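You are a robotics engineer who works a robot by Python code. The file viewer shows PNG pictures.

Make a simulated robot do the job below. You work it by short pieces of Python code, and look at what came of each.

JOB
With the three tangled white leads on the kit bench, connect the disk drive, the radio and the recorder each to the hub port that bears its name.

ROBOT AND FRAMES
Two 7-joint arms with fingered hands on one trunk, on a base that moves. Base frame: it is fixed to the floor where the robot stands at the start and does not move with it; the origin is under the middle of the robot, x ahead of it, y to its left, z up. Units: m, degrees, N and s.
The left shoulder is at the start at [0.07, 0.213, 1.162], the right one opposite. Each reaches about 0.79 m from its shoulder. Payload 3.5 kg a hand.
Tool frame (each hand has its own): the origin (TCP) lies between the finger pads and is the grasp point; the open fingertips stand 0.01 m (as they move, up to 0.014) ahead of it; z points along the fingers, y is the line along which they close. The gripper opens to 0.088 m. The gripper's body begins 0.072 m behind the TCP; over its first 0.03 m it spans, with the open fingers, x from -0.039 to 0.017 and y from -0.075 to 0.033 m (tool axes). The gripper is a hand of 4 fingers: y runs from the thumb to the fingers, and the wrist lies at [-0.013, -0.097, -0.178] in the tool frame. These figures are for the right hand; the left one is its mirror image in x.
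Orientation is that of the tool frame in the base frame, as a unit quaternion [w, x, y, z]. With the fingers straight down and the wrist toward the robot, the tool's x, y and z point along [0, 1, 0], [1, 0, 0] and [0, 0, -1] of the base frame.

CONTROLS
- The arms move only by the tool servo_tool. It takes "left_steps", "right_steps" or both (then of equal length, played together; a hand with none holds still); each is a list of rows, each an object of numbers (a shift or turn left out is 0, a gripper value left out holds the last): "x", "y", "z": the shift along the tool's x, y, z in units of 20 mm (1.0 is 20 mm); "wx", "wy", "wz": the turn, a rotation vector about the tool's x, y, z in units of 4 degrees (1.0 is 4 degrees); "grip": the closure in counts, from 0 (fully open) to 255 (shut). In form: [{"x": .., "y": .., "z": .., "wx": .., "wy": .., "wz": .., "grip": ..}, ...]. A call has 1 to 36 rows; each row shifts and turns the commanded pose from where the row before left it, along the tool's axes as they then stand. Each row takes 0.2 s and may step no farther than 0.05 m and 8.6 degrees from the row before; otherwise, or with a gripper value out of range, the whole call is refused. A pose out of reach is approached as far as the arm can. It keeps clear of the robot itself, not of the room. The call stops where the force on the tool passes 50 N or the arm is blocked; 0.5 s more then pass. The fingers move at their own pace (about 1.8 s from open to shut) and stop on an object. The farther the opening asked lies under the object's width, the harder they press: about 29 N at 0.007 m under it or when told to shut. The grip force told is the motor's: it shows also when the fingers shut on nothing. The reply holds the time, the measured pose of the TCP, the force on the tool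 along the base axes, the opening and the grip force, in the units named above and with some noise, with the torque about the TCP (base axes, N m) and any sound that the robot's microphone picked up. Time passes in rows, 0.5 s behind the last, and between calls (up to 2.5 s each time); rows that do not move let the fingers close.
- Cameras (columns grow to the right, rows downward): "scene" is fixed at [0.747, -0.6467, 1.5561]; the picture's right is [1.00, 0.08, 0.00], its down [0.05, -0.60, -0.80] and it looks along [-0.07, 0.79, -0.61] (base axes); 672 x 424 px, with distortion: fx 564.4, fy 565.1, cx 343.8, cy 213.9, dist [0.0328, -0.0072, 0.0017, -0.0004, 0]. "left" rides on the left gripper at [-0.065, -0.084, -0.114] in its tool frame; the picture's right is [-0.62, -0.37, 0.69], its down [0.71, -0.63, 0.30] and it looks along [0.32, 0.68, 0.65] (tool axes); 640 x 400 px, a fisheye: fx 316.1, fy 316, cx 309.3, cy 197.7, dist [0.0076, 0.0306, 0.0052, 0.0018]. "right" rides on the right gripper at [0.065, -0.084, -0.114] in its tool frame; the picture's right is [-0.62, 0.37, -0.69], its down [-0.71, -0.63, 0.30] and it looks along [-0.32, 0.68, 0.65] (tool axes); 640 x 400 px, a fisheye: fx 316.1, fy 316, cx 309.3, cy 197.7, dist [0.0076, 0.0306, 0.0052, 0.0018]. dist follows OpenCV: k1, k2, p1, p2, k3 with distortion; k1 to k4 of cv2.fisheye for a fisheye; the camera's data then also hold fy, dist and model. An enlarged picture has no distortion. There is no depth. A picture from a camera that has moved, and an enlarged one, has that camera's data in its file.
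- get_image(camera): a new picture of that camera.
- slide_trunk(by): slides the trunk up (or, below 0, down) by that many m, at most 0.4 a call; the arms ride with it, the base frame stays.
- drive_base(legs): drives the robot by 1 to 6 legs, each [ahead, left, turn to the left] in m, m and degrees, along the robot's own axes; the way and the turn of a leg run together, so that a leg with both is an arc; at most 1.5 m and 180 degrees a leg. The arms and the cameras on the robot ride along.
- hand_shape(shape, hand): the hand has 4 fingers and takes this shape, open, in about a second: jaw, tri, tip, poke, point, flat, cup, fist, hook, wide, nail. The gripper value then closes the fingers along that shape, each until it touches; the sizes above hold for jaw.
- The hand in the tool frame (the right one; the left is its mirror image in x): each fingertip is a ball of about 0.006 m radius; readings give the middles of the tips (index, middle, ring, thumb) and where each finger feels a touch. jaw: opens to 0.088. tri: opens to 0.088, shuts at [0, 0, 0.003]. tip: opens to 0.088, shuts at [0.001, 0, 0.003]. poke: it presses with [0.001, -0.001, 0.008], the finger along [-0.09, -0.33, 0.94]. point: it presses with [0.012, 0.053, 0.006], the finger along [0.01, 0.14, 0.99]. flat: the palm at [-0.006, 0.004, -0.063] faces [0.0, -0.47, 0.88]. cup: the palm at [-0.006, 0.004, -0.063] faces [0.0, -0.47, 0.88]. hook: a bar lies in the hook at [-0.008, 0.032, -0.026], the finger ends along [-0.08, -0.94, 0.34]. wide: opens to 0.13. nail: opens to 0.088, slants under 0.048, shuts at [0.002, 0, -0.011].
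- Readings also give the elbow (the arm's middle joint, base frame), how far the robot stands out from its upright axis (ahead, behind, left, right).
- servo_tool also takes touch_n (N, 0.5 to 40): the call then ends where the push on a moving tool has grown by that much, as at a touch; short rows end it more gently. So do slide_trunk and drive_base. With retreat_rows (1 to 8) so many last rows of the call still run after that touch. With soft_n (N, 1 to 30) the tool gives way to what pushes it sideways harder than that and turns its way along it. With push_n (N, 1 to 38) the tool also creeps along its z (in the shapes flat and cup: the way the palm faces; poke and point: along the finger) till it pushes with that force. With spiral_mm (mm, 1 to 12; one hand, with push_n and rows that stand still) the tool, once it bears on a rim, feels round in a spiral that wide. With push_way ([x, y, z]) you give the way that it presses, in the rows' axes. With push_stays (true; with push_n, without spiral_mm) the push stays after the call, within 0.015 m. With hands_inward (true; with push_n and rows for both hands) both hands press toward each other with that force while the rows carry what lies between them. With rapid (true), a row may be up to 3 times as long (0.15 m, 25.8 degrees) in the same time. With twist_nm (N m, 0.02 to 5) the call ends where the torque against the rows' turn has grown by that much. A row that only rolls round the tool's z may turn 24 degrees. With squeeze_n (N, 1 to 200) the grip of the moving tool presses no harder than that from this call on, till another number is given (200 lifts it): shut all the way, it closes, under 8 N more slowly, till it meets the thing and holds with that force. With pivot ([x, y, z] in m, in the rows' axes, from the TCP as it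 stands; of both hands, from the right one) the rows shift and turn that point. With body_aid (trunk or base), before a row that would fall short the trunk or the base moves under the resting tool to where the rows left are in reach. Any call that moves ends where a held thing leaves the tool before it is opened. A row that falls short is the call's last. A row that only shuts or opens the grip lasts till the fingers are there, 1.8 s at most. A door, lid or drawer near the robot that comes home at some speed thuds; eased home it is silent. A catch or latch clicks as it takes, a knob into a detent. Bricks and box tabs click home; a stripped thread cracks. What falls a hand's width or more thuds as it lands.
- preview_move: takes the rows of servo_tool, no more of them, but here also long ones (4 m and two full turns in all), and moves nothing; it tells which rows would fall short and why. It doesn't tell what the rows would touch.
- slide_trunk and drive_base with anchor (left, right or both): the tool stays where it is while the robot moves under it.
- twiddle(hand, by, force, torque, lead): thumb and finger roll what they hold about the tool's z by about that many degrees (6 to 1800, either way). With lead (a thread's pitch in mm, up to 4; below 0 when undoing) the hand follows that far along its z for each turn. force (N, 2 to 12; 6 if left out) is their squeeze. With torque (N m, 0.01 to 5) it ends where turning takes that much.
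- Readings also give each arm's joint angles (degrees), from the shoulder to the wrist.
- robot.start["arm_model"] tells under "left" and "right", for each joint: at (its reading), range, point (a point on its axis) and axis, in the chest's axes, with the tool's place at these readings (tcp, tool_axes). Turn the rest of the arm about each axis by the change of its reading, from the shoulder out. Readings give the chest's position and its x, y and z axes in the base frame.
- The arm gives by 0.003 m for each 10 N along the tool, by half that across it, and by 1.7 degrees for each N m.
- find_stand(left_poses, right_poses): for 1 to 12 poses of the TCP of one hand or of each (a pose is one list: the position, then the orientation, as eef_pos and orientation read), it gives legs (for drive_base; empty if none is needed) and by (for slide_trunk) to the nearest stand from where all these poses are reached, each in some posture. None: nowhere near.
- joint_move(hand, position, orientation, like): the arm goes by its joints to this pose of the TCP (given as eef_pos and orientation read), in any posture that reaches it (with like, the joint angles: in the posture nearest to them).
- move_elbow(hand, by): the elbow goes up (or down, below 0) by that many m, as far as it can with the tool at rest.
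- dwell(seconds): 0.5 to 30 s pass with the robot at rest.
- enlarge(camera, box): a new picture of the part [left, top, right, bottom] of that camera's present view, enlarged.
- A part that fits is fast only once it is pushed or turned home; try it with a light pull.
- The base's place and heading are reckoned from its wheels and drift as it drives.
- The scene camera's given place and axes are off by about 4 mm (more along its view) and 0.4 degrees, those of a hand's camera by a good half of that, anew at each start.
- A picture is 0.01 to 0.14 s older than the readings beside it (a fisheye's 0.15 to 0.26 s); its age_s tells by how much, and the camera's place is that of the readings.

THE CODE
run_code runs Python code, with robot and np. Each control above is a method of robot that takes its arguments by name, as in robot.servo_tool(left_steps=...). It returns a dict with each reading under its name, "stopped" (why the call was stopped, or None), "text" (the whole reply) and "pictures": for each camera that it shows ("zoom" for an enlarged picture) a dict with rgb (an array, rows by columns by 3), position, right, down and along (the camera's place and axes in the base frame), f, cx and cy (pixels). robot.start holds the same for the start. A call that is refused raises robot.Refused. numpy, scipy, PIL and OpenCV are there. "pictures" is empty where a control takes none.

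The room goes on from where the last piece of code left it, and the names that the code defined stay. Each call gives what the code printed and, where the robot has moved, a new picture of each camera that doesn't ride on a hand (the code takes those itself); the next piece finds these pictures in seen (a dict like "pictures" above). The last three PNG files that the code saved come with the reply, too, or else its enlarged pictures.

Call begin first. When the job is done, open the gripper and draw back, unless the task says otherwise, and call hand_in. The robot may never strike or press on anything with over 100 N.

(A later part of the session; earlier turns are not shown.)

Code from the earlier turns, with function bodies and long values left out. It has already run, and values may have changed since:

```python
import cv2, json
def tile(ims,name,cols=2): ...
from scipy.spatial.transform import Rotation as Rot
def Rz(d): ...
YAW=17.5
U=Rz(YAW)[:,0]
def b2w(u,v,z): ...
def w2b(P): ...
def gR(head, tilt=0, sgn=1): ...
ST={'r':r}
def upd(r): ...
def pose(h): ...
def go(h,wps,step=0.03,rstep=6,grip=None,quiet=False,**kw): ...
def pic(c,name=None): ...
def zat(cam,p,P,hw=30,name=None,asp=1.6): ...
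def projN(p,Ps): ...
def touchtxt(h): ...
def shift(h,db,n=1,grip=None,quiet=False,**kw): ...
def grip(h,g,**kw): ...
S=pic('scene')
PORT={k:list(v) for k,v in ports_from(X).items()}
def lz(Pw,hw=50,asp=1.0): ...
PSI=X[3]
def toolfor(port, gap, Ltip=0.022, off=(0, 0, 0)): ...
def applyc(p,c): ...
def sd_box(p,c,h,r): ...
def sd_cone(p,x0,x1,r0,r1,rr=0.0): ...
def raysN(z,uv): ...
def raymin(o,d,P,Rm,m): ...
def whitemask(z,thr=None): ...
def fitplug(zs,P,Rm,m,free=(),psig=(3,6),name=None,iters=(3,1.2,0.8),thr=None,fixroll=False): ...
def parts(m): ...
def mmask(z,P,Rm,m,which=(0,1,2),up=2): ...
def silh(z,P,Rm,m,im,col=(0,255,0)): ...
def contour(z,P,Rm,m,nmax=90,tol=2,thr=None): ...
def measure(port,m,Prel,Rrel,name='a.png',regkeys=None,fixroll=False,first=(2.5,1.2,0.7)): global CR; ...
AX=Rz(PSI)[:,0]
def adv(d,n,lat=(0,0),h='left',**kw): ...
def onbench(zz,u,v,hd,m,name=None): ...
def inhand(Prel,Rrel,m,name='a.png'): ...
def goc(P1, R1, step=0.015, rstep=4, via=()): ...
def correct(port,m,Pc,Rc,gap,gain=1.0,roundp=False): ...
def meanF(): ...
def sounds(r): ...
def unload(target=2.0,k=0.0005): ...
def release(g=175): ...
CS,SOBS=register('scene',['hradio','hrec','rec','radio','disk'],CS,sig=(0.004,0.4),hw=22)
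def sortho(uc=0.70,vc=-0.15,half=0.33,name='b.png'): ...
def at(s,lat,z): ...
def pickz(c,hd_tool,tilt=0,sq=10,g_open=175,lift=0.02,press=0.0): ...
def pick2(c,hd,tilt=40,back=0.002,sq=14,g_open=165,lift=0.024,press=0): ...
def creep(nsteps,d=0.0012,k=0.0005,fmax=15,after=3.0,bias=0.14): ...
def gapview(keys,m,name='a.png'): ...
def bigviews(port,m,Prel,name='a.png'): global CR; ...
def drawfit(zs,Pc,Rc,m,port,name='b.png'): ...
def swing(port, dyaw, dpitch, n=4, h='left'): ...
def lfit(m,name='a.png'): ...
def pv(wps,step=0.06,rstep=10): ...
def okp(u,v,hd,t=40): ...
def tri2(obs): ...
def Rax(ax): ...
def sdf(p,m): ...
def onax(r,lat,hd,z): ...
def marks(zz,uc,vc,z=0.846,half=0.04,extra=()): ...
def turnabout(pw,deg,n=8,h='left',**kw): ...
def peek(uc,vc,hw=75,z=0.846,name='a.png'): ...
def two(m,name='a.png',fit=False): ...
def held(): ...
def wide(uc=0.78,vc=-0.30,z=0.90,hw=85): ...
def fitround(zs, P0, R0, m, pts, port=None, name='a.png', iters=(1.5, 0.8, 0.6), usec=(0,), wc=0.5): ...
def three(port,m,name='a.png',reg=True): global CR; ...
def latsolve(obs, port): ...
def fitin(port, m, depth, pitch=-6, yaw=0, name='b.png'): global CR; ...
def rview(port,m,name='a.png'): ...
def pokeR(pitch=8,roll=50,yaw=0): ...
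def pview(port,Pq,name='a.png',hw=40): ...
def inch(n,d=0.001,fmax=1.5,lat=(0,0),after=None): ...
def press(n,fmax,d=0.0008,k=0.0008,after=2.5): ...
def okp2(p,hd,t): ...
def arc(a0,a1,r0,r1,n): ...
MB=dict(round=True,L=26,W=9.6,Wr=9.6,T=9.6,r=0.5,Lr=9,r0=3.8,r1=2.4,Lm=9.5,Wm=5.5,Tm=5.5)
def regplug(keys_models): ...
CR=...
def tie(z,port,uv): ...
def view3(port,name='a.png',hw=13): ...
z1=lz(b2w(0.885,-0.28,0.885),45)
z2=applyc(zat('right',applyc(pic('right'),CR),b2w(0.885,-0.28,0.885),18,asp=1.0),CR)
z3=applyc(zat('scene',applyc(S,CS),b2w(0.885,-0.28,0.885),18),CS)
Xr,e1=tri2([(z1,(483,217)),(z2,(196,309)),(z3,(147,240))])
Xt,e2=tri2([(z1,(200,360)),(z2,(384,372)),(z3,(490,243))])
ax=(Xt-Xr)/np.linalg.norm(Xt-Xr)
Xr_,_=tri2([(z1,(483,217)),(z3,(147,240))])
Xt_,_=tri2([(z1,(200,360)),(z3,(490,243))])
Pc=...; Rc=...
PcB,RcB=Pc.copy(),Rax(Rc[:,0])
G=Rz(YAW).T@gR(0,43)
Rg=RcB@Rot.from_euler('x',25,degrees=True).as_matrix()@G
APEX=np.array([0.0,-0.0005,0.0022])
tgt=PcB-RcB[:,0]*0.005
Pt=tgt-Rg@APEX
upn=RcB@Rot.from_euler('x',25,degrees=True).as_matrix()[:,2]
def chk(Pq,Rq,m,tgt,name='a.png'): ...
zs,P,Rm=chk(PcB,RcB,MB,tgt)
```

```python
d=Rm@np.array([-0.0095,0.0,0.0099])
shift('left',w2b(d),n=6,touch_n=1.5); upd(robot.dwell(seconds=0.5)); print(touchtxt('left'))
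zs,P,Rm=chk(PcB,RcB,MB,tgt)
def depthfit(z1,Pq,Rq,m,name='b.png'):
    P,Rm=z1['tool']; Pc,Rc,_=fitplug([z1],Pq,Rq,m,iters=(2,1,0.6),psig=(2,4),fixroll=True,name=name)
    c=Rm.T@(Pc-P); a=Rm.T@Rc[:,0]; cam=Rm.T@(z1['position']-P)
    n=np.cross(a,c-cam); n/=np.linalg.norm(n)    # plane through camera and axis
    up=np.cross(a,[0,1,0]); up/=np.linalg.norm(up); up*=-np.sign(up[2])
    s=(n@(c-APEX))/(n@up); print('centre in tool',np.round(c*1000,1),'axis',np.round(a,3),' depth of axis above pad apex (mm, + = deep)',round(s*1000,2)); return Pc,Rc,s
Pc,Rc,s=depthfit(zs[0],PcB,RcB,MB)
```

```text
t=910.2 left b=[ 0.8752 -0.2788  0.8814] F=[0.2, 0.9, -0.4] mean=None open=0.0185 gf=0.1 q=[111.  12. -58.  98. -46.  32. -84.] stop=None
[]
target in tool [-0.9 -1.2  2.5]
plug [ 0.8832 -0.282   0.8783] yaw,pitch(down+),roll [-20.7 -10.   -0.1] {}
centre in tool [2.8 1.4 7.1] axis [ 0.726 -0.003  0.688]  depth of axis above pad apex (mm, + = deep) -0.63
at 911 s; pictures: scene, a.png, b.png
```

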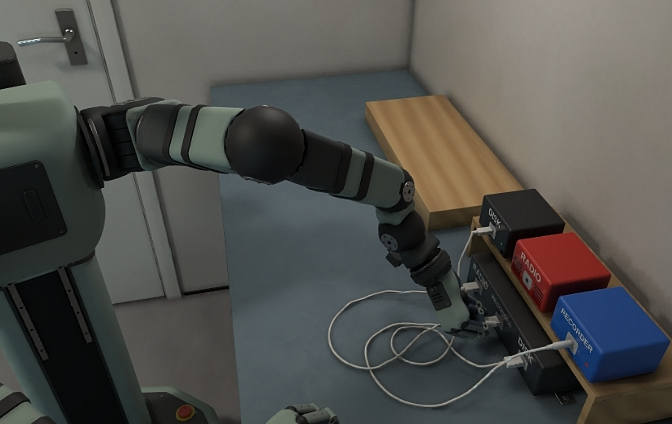

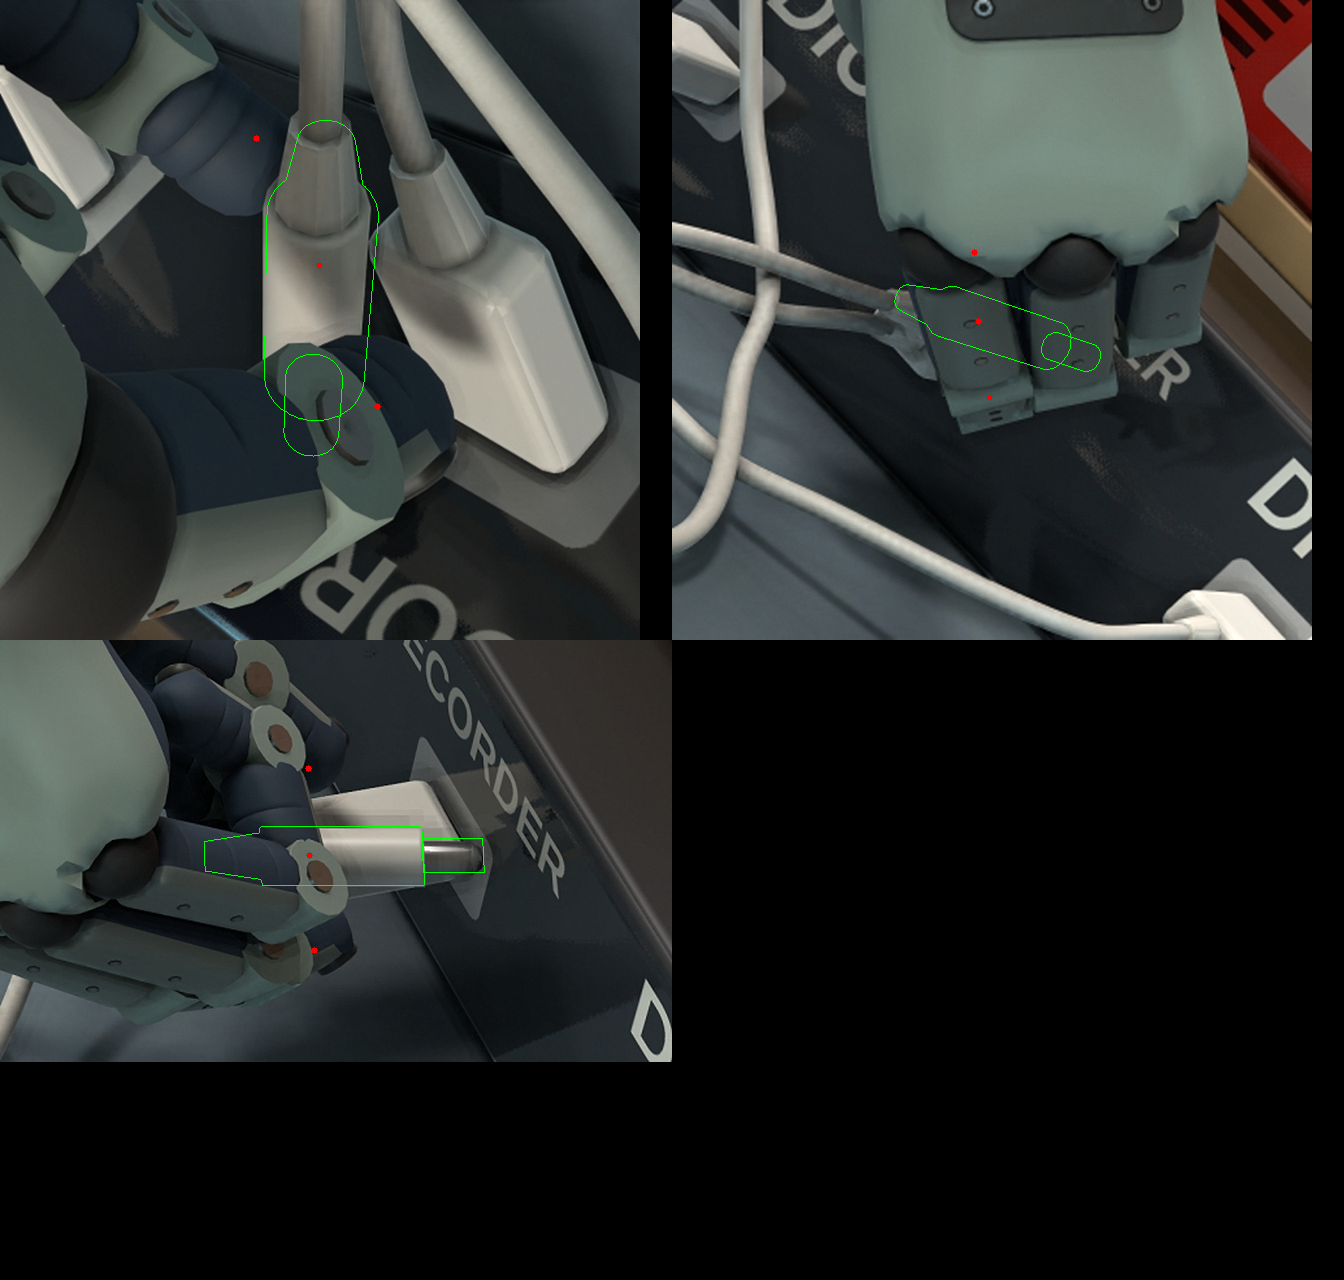

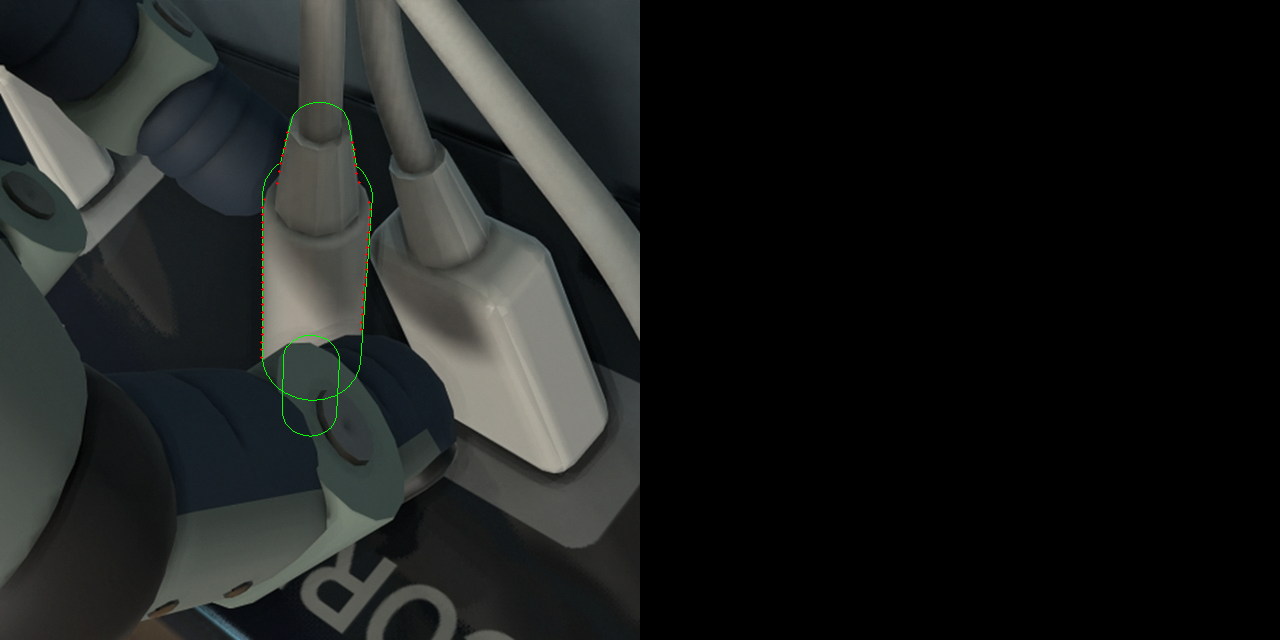

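```python
shift('left',w2b(-upn*0.0013),n=2,touch_n=2)
grip('left',255,squeeze_n=3); upd(robot.dwell(seconds=0.5)); held(); print(meanF())
z1=lz(PcB,55); Pc,Rc,s=depthfit(z1,PcB,RcB,MB,'a.png'); P,Rm=z1['tool']
```

```text
t=911.5 left b=[ 0.8766 -0.2791  0.881 ] F=[-0.5, -1.0, 0.6] mean=None open=0.0185 gf=0.0 q=[111.  12. -58.  98. -46.  32. -84.] stop=None
t=913.0 left b=[ 0.8766 -0.2791  0.8812] F=[-0.4, 0.8, 0.5] mean=[-0.06, -0.02, -0.16] open=0.0058 gf=2.8 q=[111.  12. -58.  98. -46.  32. -84.] stop=None
[[-0.0003, 0.0079, 0.0038], [0.0072, -0.0021, -0.0443], [0.0214, -0.0057, -0.0502], [0.0, -0.0095, 0.0019]] ['left_touch: [[-0.0014, 0.0041, 0.0034], -, -, [-0.0008, -0.0052, 0.003]]']
  tips [-0.0003, 0.0079, 0.0038] [0.0, -0.0095, 0.0019] ['left_touch: [[-0.0011, 0.0038, 0.0027], -, -, [-0.0001, -0.0051, 0.003]]']
[-0.2879 -0.0723  0.18  ]
plug [ 0.8835 -0.28    0.8789] yaw,pitch(down+),roll [-18.7  -9.5  -0.4] {}
centre in tool [ 3.8 -0.1  6.5] axis [ 0.71  -0.032  0.703]  depth of axis above pad apex (mm, + = deep) -0.16
at 914 s; pictures: scene, a.png
```

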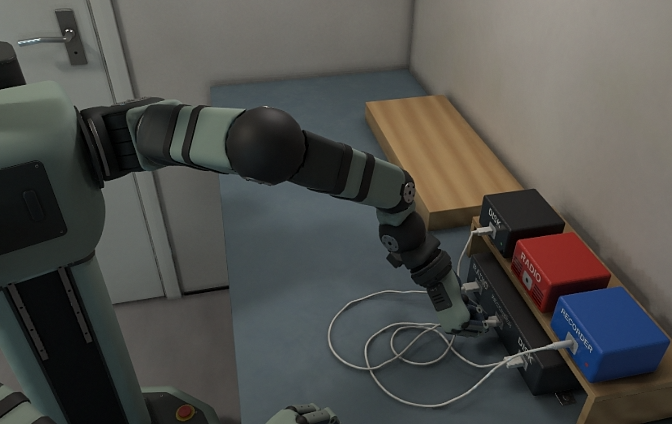

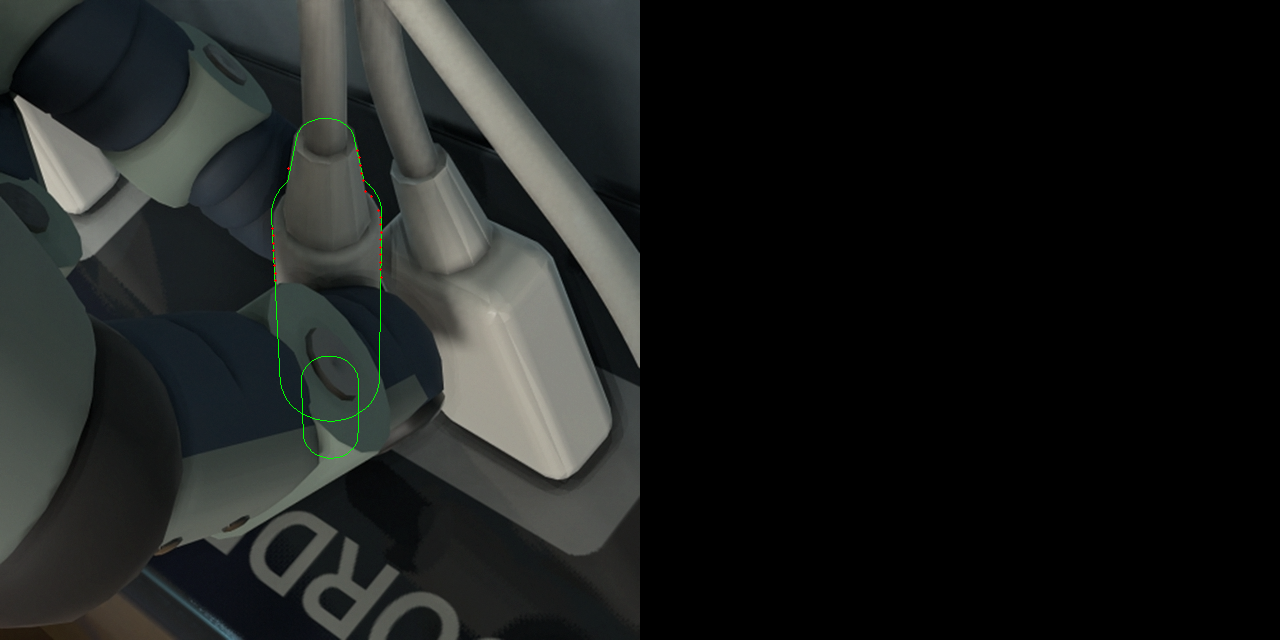

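```python
Prel=Rm.T@(Pc-P)+np.array([0,-0.0005,0]); ax_t=Rm.T@Rc[:,0]; ax_t[1]*=0.5; ax_t/=np.linalg.norm(ax_t)
yy=np.array([0,-1.0,0]); yy-=ax_t*(yy@ax_t); yy/=np.linalg.norm(yy); Rrel=np.array([ax_t,yy,np.cross(ax_t,yy)]).T
Pt,Rt=toolfor('radio',0.012,Ltip=0.0225); print(w2b(Pt))
P0_,R0_=pose('left')
Rmid=Rot.from_matrix(R0_)*Rot.from_rotvec(0.6*Rot.from_matrix(R0_.T@Rt).as_rotvec())
go('left',[(P0_+b2w(-0.005,0,0.018),R0_),(b2w(0.876,-0.272,0.945),Rmid.as_matrix()),(Pt-U*0.01,Rt),(Pt,Rt)],step=0.01,rstep=3.5); held()
upd(robot.dwell(seconds=0.5)); held()
zs,P,Rm=three('radio',MB,reg=False)
Pc,Rc,s=depthfit(zs[0],P+Rm@Prel,Rm@Rrel,MB,None)
```

```text
[ 0.8976 -0.2714  0.9558]
t=916.7 left b=[ 0.8968 -0.2702  0.9548] F=[-0.2, -0.5, -0.6] mean=None open=0.0016 gf=2.9 q=[126.  19. -61.  97. -51.  27. -65.] stop=None
   err mm [-0.8  1.3 -1. ] deg 0.48
  tips [-0.0014, 0.0071, 0.0045] [-0.0002, -0.0102, 0.0035] ['left_touch: [[-0.0007, 0.0033, 0.005], -, -, [-0.0008, -0.0057, 0.0046]]']
  tips [-0.0014, 0.0071, 0.0045] [-0.0002, -0.0102, 0.0035] ['left_touch: [[-0.0004, 0.0029, 0.0055], -, -, [-0.0012, -0.006, 0.0038]]']
plug [ 0.9051 -0.2697  0.9521] yaw,pitch(down+),roll [ 0.9  0.1 -0.3] {}
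centre in tool [ 3.8 -1.2  7.6] axis [ 0.709 -0.019  0.705]  depth of axis above pad apex (mm, + = deep) -1.4
at 917 s; pictures: scene, a.png
```

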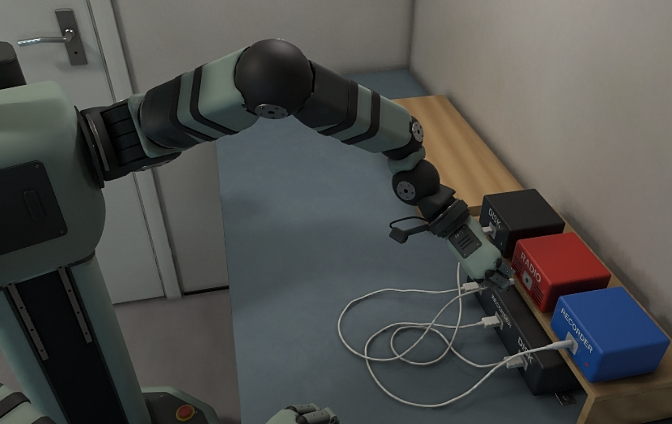

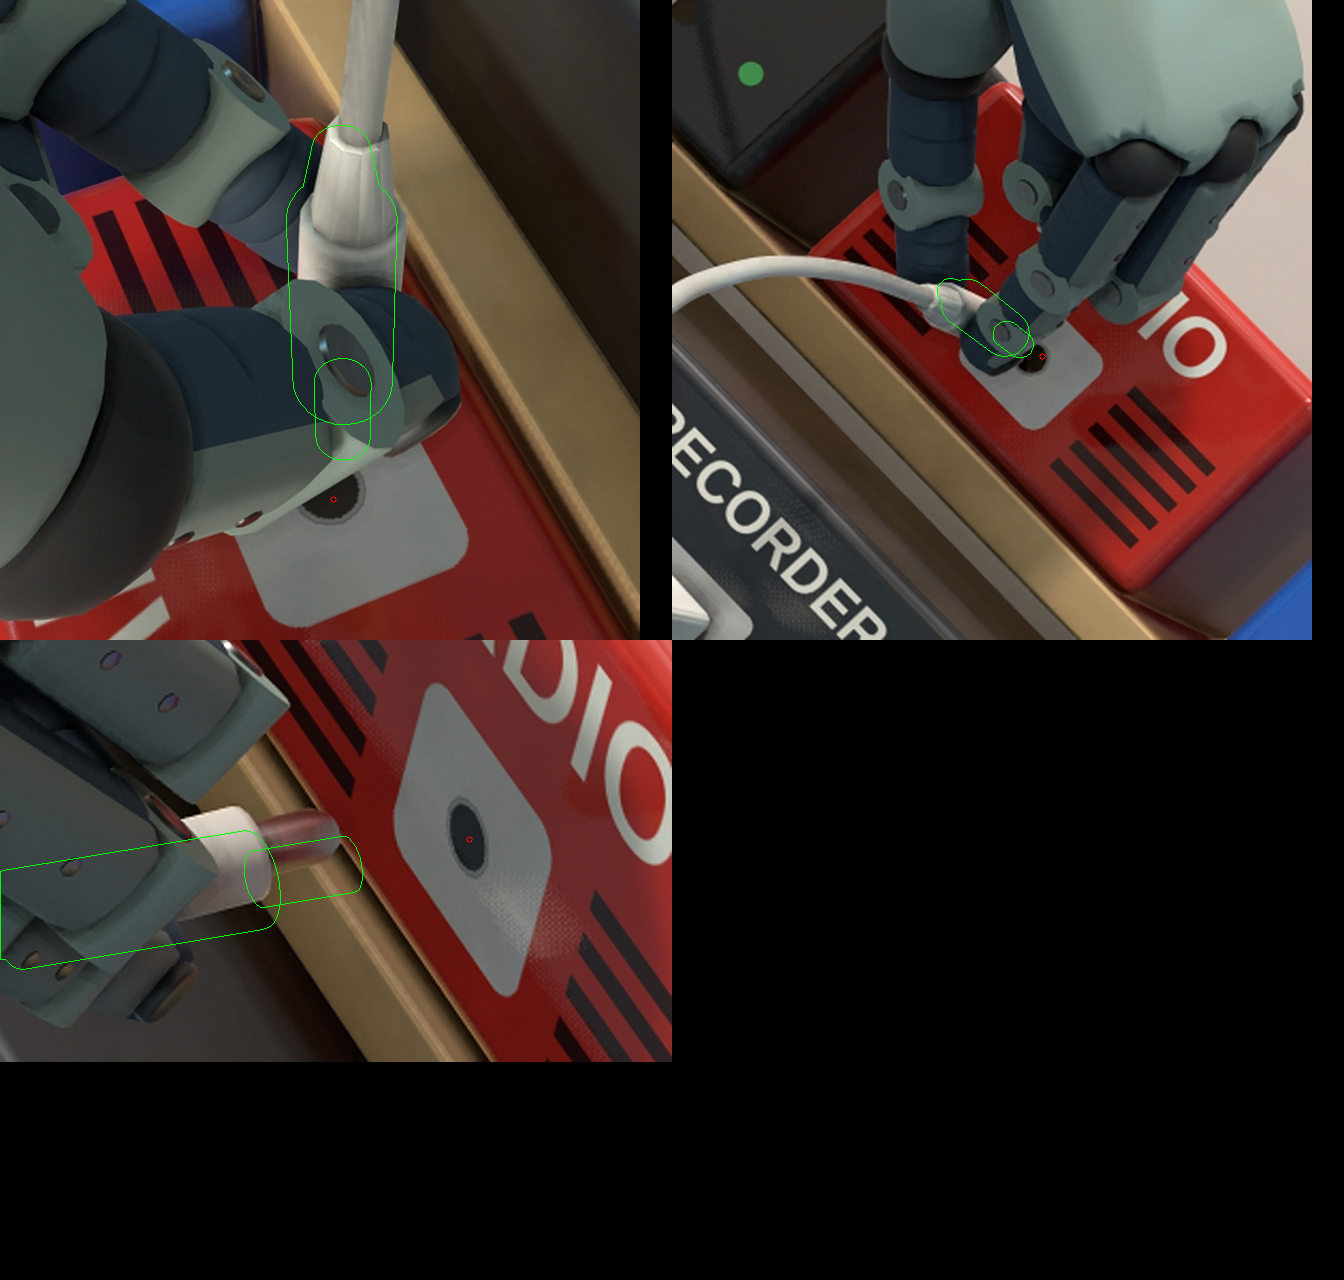

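```python
zt=[tie(zs[0],'radio',(331,495)),tie(zs[1],'radio',(360,359)),tie(zs[2],'radio',(467,197))]
Pc,Rc=fitround(zt,P+Rm@Prel+b2w(-0.001,0.002,0),Rm@Rrel,MB,[(0,'rear',(358,135),0.6),(1,'rear',(264,297),0.4),(2,'tip',(338,193),0.25)],'radio',usec=(0,2))
print(np.round(Rm.T@(Pc-P)*1000,1))
```

```text
plug [ 0.905  -0.2684  0.9526] yaw 4.9 pitch(down+) -2.4 res [np.float64(1.04), np.float64(0.42), np.float64(0.3)]
tip-port (along,left,up) [-11.9   3.9  -0.3]
[ 4.1 -2.5  7.2]
at 917 s; pictures: a.png
```

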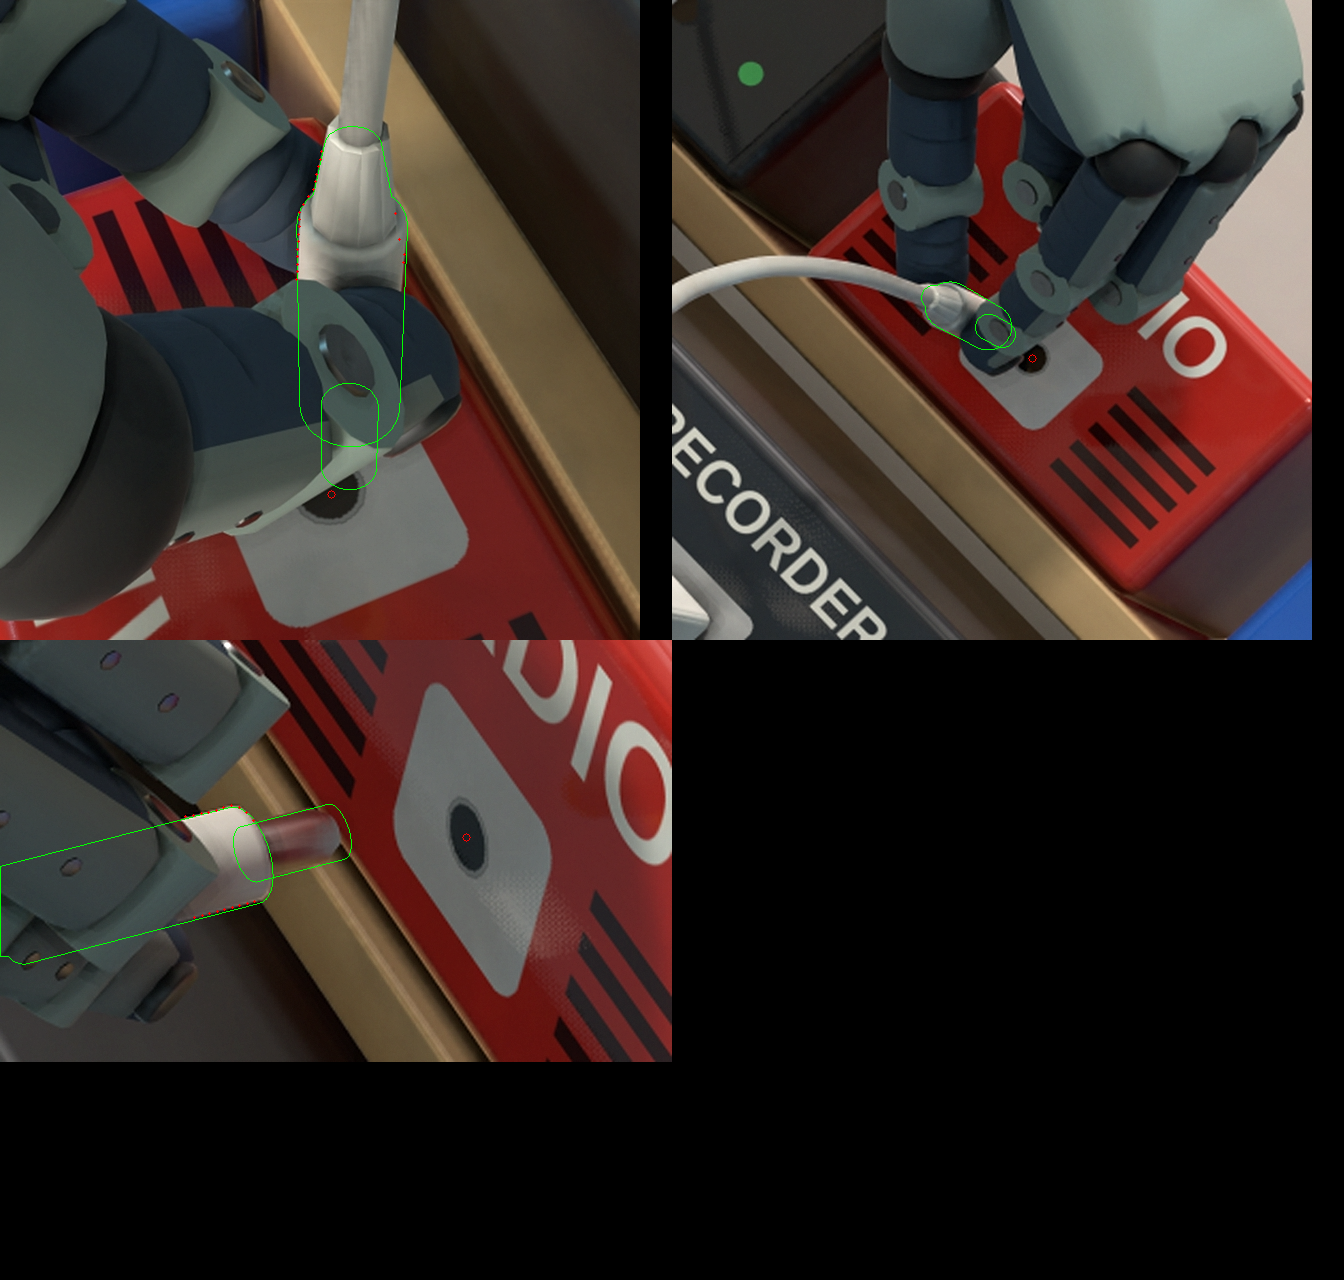

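```python
Prel=Rm.T@(Pc-P); Rrel=Rm.T@Rc
correct('radio',MB,Pc,Rc,0.001,gain=0.7); held()
zs,P,Rm=view3('radio',hw=15)
```

```text
t=918.7 left b=[ 0.9075 -0.2739  0.9573] F=[-0.1, 0.0, 0.9] mean=[0.0, 0.25, -0.04] open=0.0016 gf=2.9 q=[126.  23. -62.  92. -54.  23. -65.] stop=None
  tips [-0.0014, 0.0071, 0.0045] [-0.0002, -0.0102, 0.0035] ['left_touch: [[-0.0013, 0.0031, 0.0052], -, -, [-0.0008, -0.0059, 0.004]]']
at 919 s; pictures: scene, a.png
```

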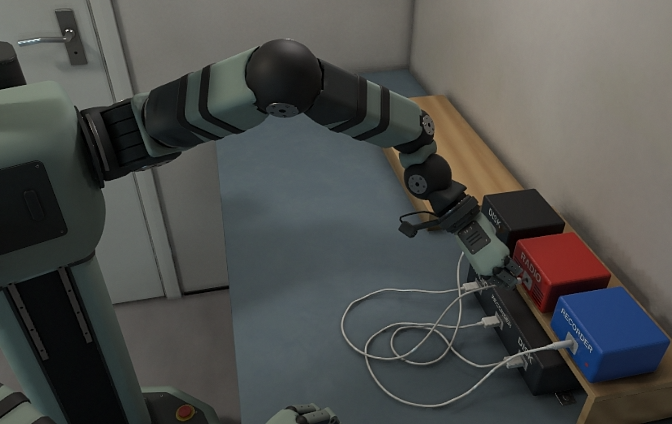

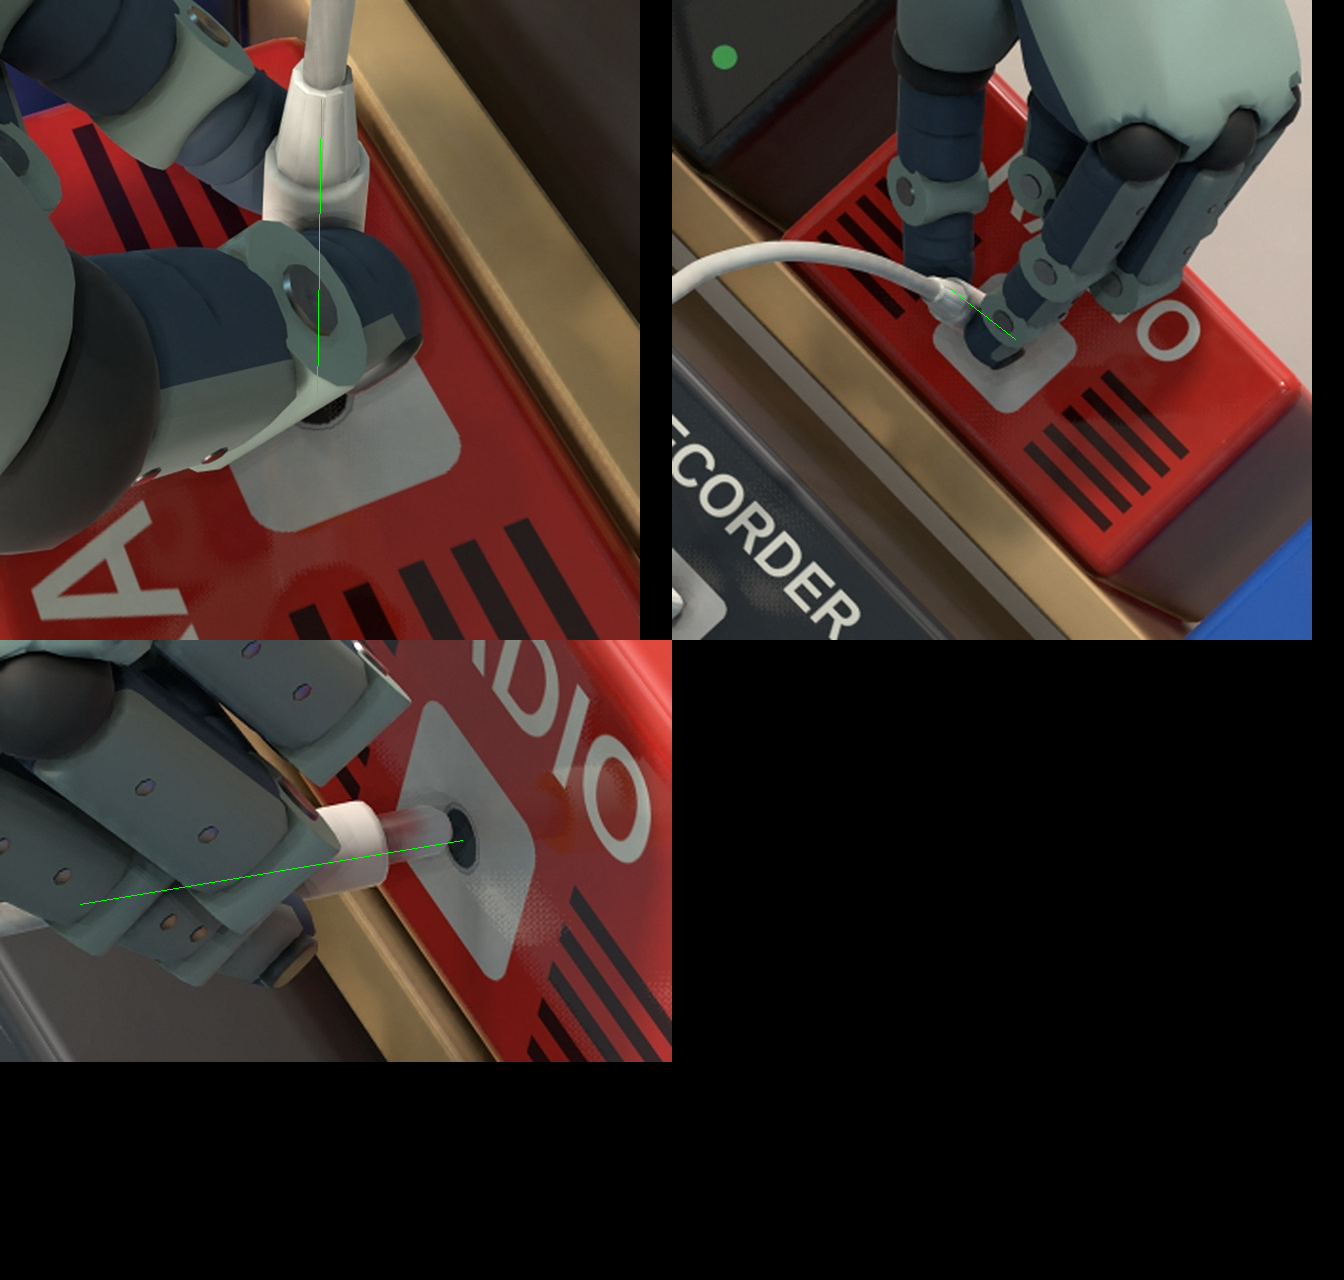

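```python
ustart=w2b(pose('left')[0])
def inch(n,d=0.001,fmax=1.5,lat=(0,0),need=True):
    for i in range(n):
        P,Rm=pose('left'); v=Rm.T@b2w(*(AX*d+np.r_[0,lat]))/0.02
        r=upd(robot.servo_tool(left_steps=[dict(x=float(v[0]),y=float(v[1]),z=float(v[2])),{},{},{}]))
        F=meanF(); ft=r['left_fingertips']
        print(i,np.round((w2b(pose('left')[0])-ustart)*1000,1),'F',np.round(F,1),ft[0],touchtxt('left'),r['stopped'],sounds(r))
        if -F[0]>fmax or r['stopped'] or sounds(r) or (need and not touchtxt('left')): return False
    return True
if inch(1,d=0.0012,lat=(-0.0007,-0.0011),fmax=1.0): inch(2,d=0.0012,fmax=1.0)
zs,P,Rm=view3('radio',hw=15)
```

```text
0 [ 2.5  0.2 -1.5] F [ 0.2  0.1 -0.5] [-0.0014, 0.0071, 0.0045] ['left_touch: [[-0.0008, 0.0026, 0.0049], -, -, [-0.0012, -0.0065, 0.0039]]'] None []
0 [ 2.9  0.6 -2.1] F [-0.8  0.1 -0. ] [-0.0014, 0.0071, 0.0045] ['left_touch: [[-0.0014, 0.003, 0.0051], -, -, [-0.0009, -0.0064, 0.0039]]'] None []
1 [ 5.   0.6 -2. ] F [-1.5 -0.3 -0. ] [-0.0014, 0.0071, 0.0045] ['left_touch: [[-0.0003, 0.0024, 0.0051], -, -, [-0.0012, -0.0057, 0.0041]]'] None []
at 921 s; pictures: scene, a.png
```

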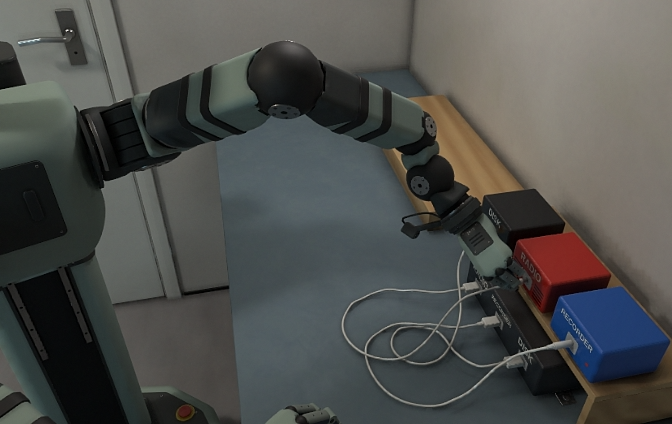

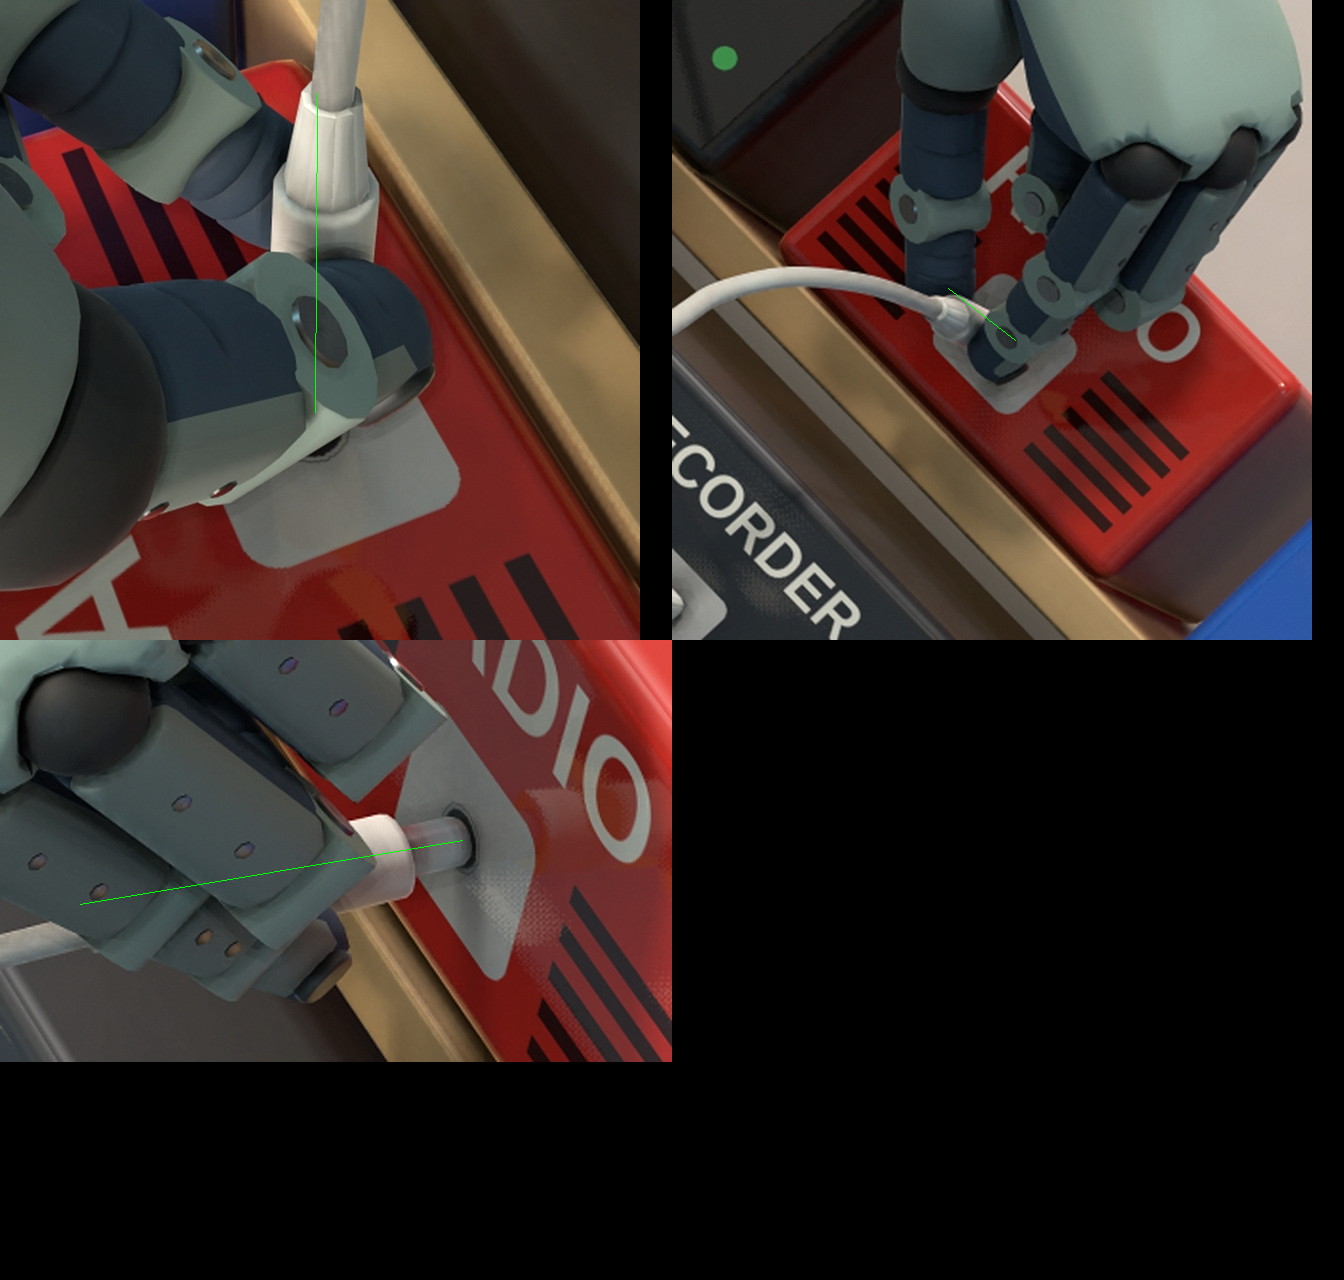

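```python
P,Rm=pose('left'); v=Rm.T@b2w(*(AX*0.0005+np.array([0,0.0002,0.001])))/0.02
r=upd(robot.servo_tool(left_steps=[dict(x=float(v[0]),y=float(v[1]),z=float(v[2]),grip=255),{},{}],squeeze_n=5)); held(); print(meanF(),r['left_grasp_force'])
inch(4,d=0.001,fmax=3.5)
zs,P,Rm=view3('radio',hw=15)
```

```text
tips [-0.0014, 0.0071, 0.0045] [-0.0009, -0.0099, 0.0037] ['left_touch: [[-0.0008, 0.0038, 0.0049], -, -, [-0.0013, -0.0054, 0.0036]]']
[-1.7989  0.297   0.35  ] 3.1
0 [ 5.9  1.3 -0.9] F [-2.2  0.1 -0.2] [-0.0014, 0.0071, 0.0045] ['left_touch: [[-0.0015, 0.0031, 0.0037], -, -, [-0.0006, -0.0057, 0.0033]]'] None []
1 [ 6.4  0.2 -0.5] F [-2.8  0.6 -0. ] [-0.0014, 0.0071, 0.0045] ['left_touch: [[-0.002, 0.0035, 0.004], -, -, [0.0, -0.0059, 0.0043]]'] None []
2 [ 7.4  0.8 -1. ] F [-3.7  0.4 -0.4] [-0.0005, 0.0067, 0.0027] ['left_touch: [[-0.0019, 0.0023, 0.0047], -, -, [-0.0009, -0.0053, 0.0042]]'] None []
at 925 s; pictures: scene, a.png
```

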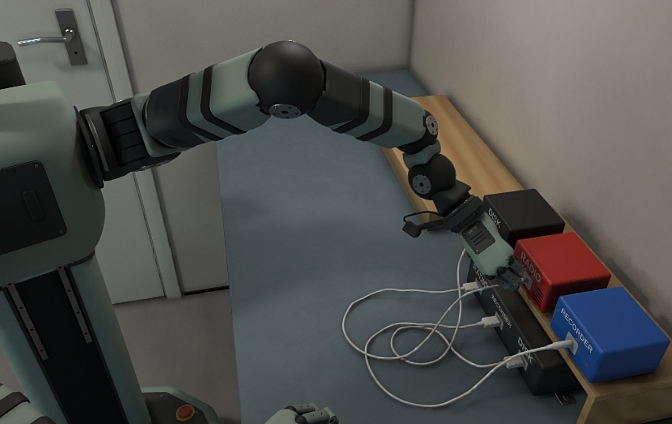

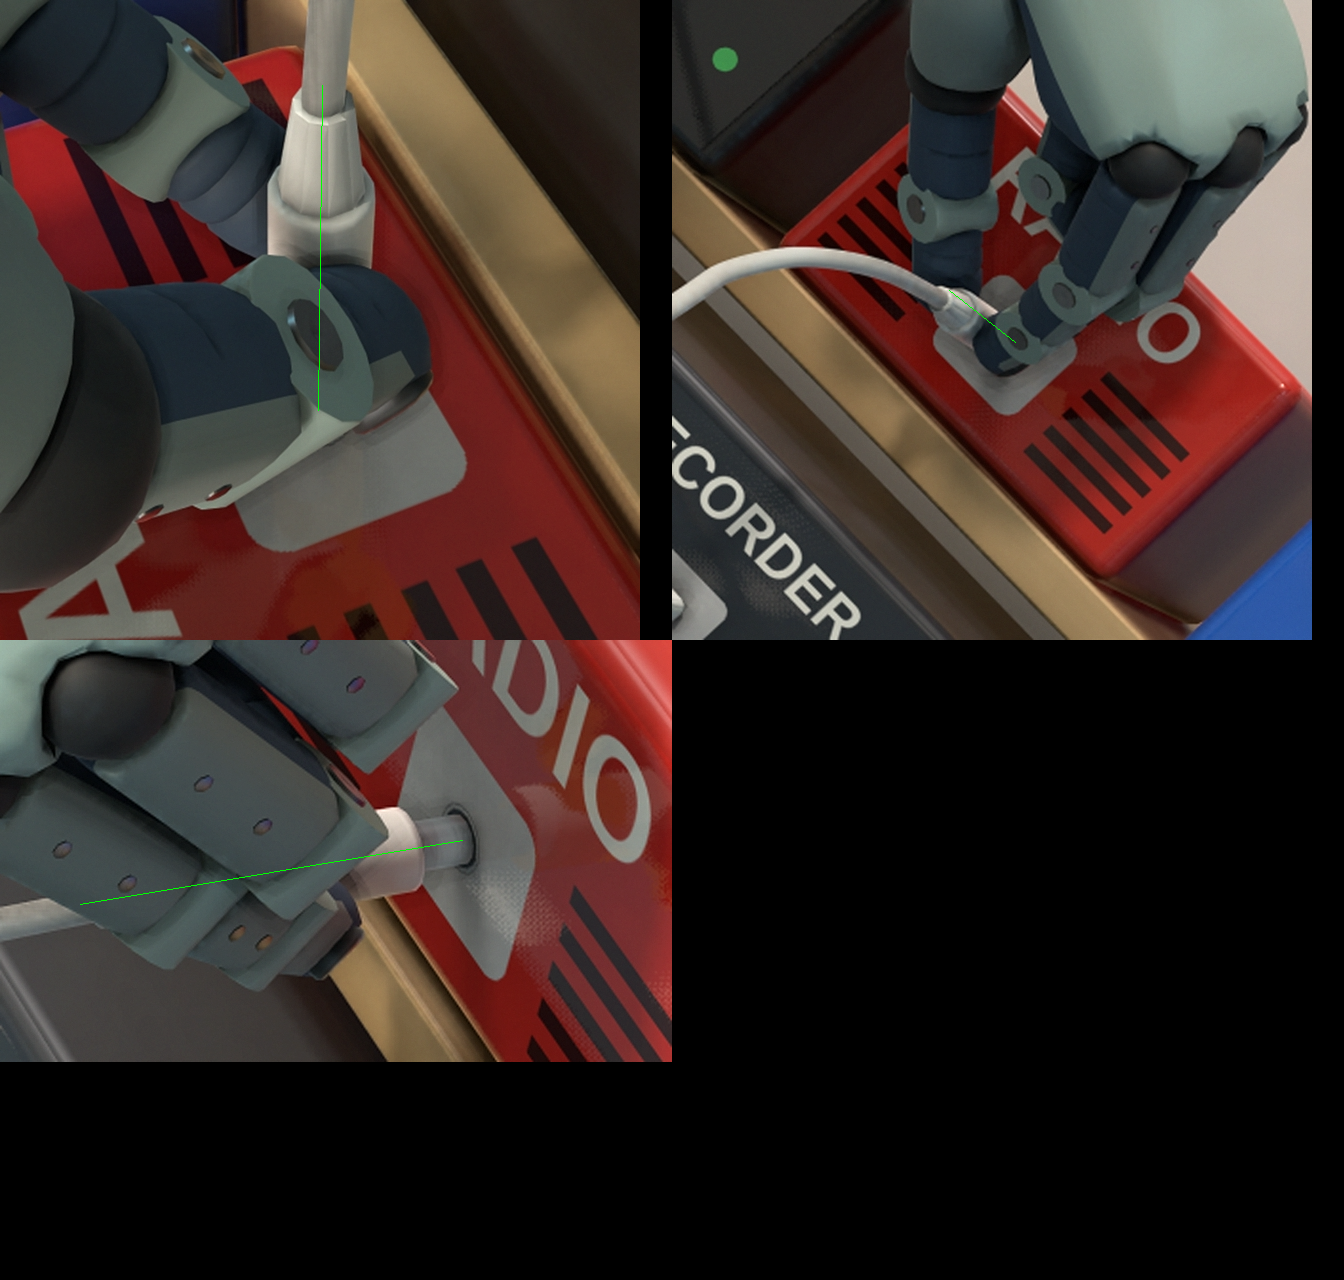

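```python
R0=Rz(YAW+PSI); P0=b2w(*PORT['radio'])-R0[:,0]*0.019
Pc,Rc,s=depthfit(zs[0],P0,R0,MB,'a.png'); print(ST['r']['left_grasp_force'],ST['r']['left_fingertips'])
```

```text
plug [ 0.9195 -0.2712  0.9534] yaw,pitch(down+),roll [ 2.5 -0.4 -0. ] {}
centre in tool [ 1.4 -1.7  5.5] axis [ 0.733 -0.089  0.675]  depth of axis above pad apex (mm, + = deep) -1.9
5.0 [[-0.0005, 0.0067, 0.0027], [0.007, -0.0024, -0.0478], [0.0211, -0.0039, -0.0531], [-0.0014, -0.0105, 0.0029]]
at 925 s; pictures: a.png
```

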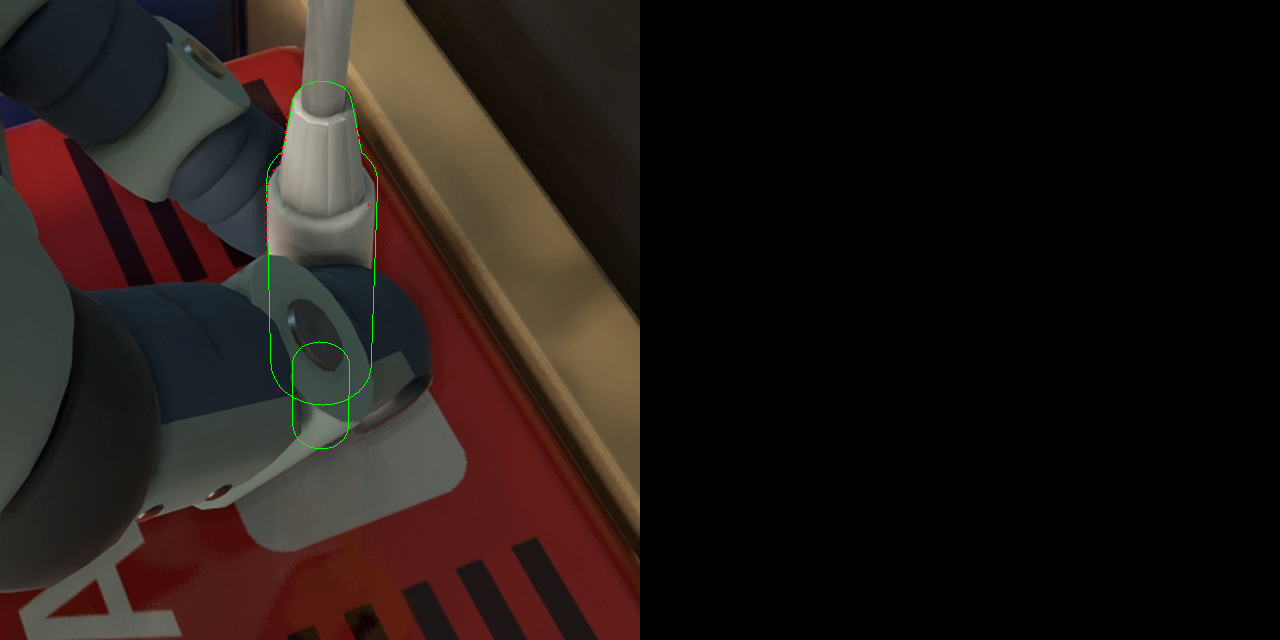

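```python
def sgap():
    A=b2w(*PORT['radio']); z3=applyc(zat('scene',applyc(S,CS),A-U*0.014,15),CS); return np.clip(z3['rgb']*1.4,0,255).astype(np.uint8)
P,Rm=pose('left'); v=Rm.T@b2w(*(AX*0.001+np.array([0,0.0002,-0.0003])))/0.02
r=upd(robot.servo_tool(left_steps=[dict(x=float(v[0]),y=float(v[1]),z=float(v[2]),grip=255),{},{}],squeeze_n=6.5)); held(); print(meanF(),r['left_grasp_force'])
ok=bool(touchtxt('left'))
if ok and -meanF()[0]<5.0: inch(2,d=0.001,fmax=5.0)
im1=sgap()
if touchtxt('left'):
    inch(1,d=-0.0008*(-meanF()[0]),fmax=99)
im2=sgap()
tile([im1,im2],'a.png')
```

```text
tips [-0.0008, 0.0071, 0.0036] [-0.001, -0.0105, 0.0032] ['left_touch: [[-0.0021, 0.0024, 0.0045], -, -, [-0.0013, -0.006, 0.0035]]']
[-4.6858  0.4312  0.09  ] 6.1
0 [ 8.2 -0.3 -0.9] F [-5.2  0.6  0.1] [-0.001, 0.0073, 0.0032] ['left_touch: [[-0.0023, 0.0026, 0.0038], -, -, [0.0, -0.0058, 0.0025]]'] None []
0 [ 6.3  1.  -2.4] F [-0.6  0.2 -0.4] [-0.0009, 0.0084, 0.0047] ['left_touch: [[-0.0013, 0.004, 0.0038], -, -, [0.0004, -0.0055, 0.0037]]'] None []
at 928 s; pictures: scene, a.png
```

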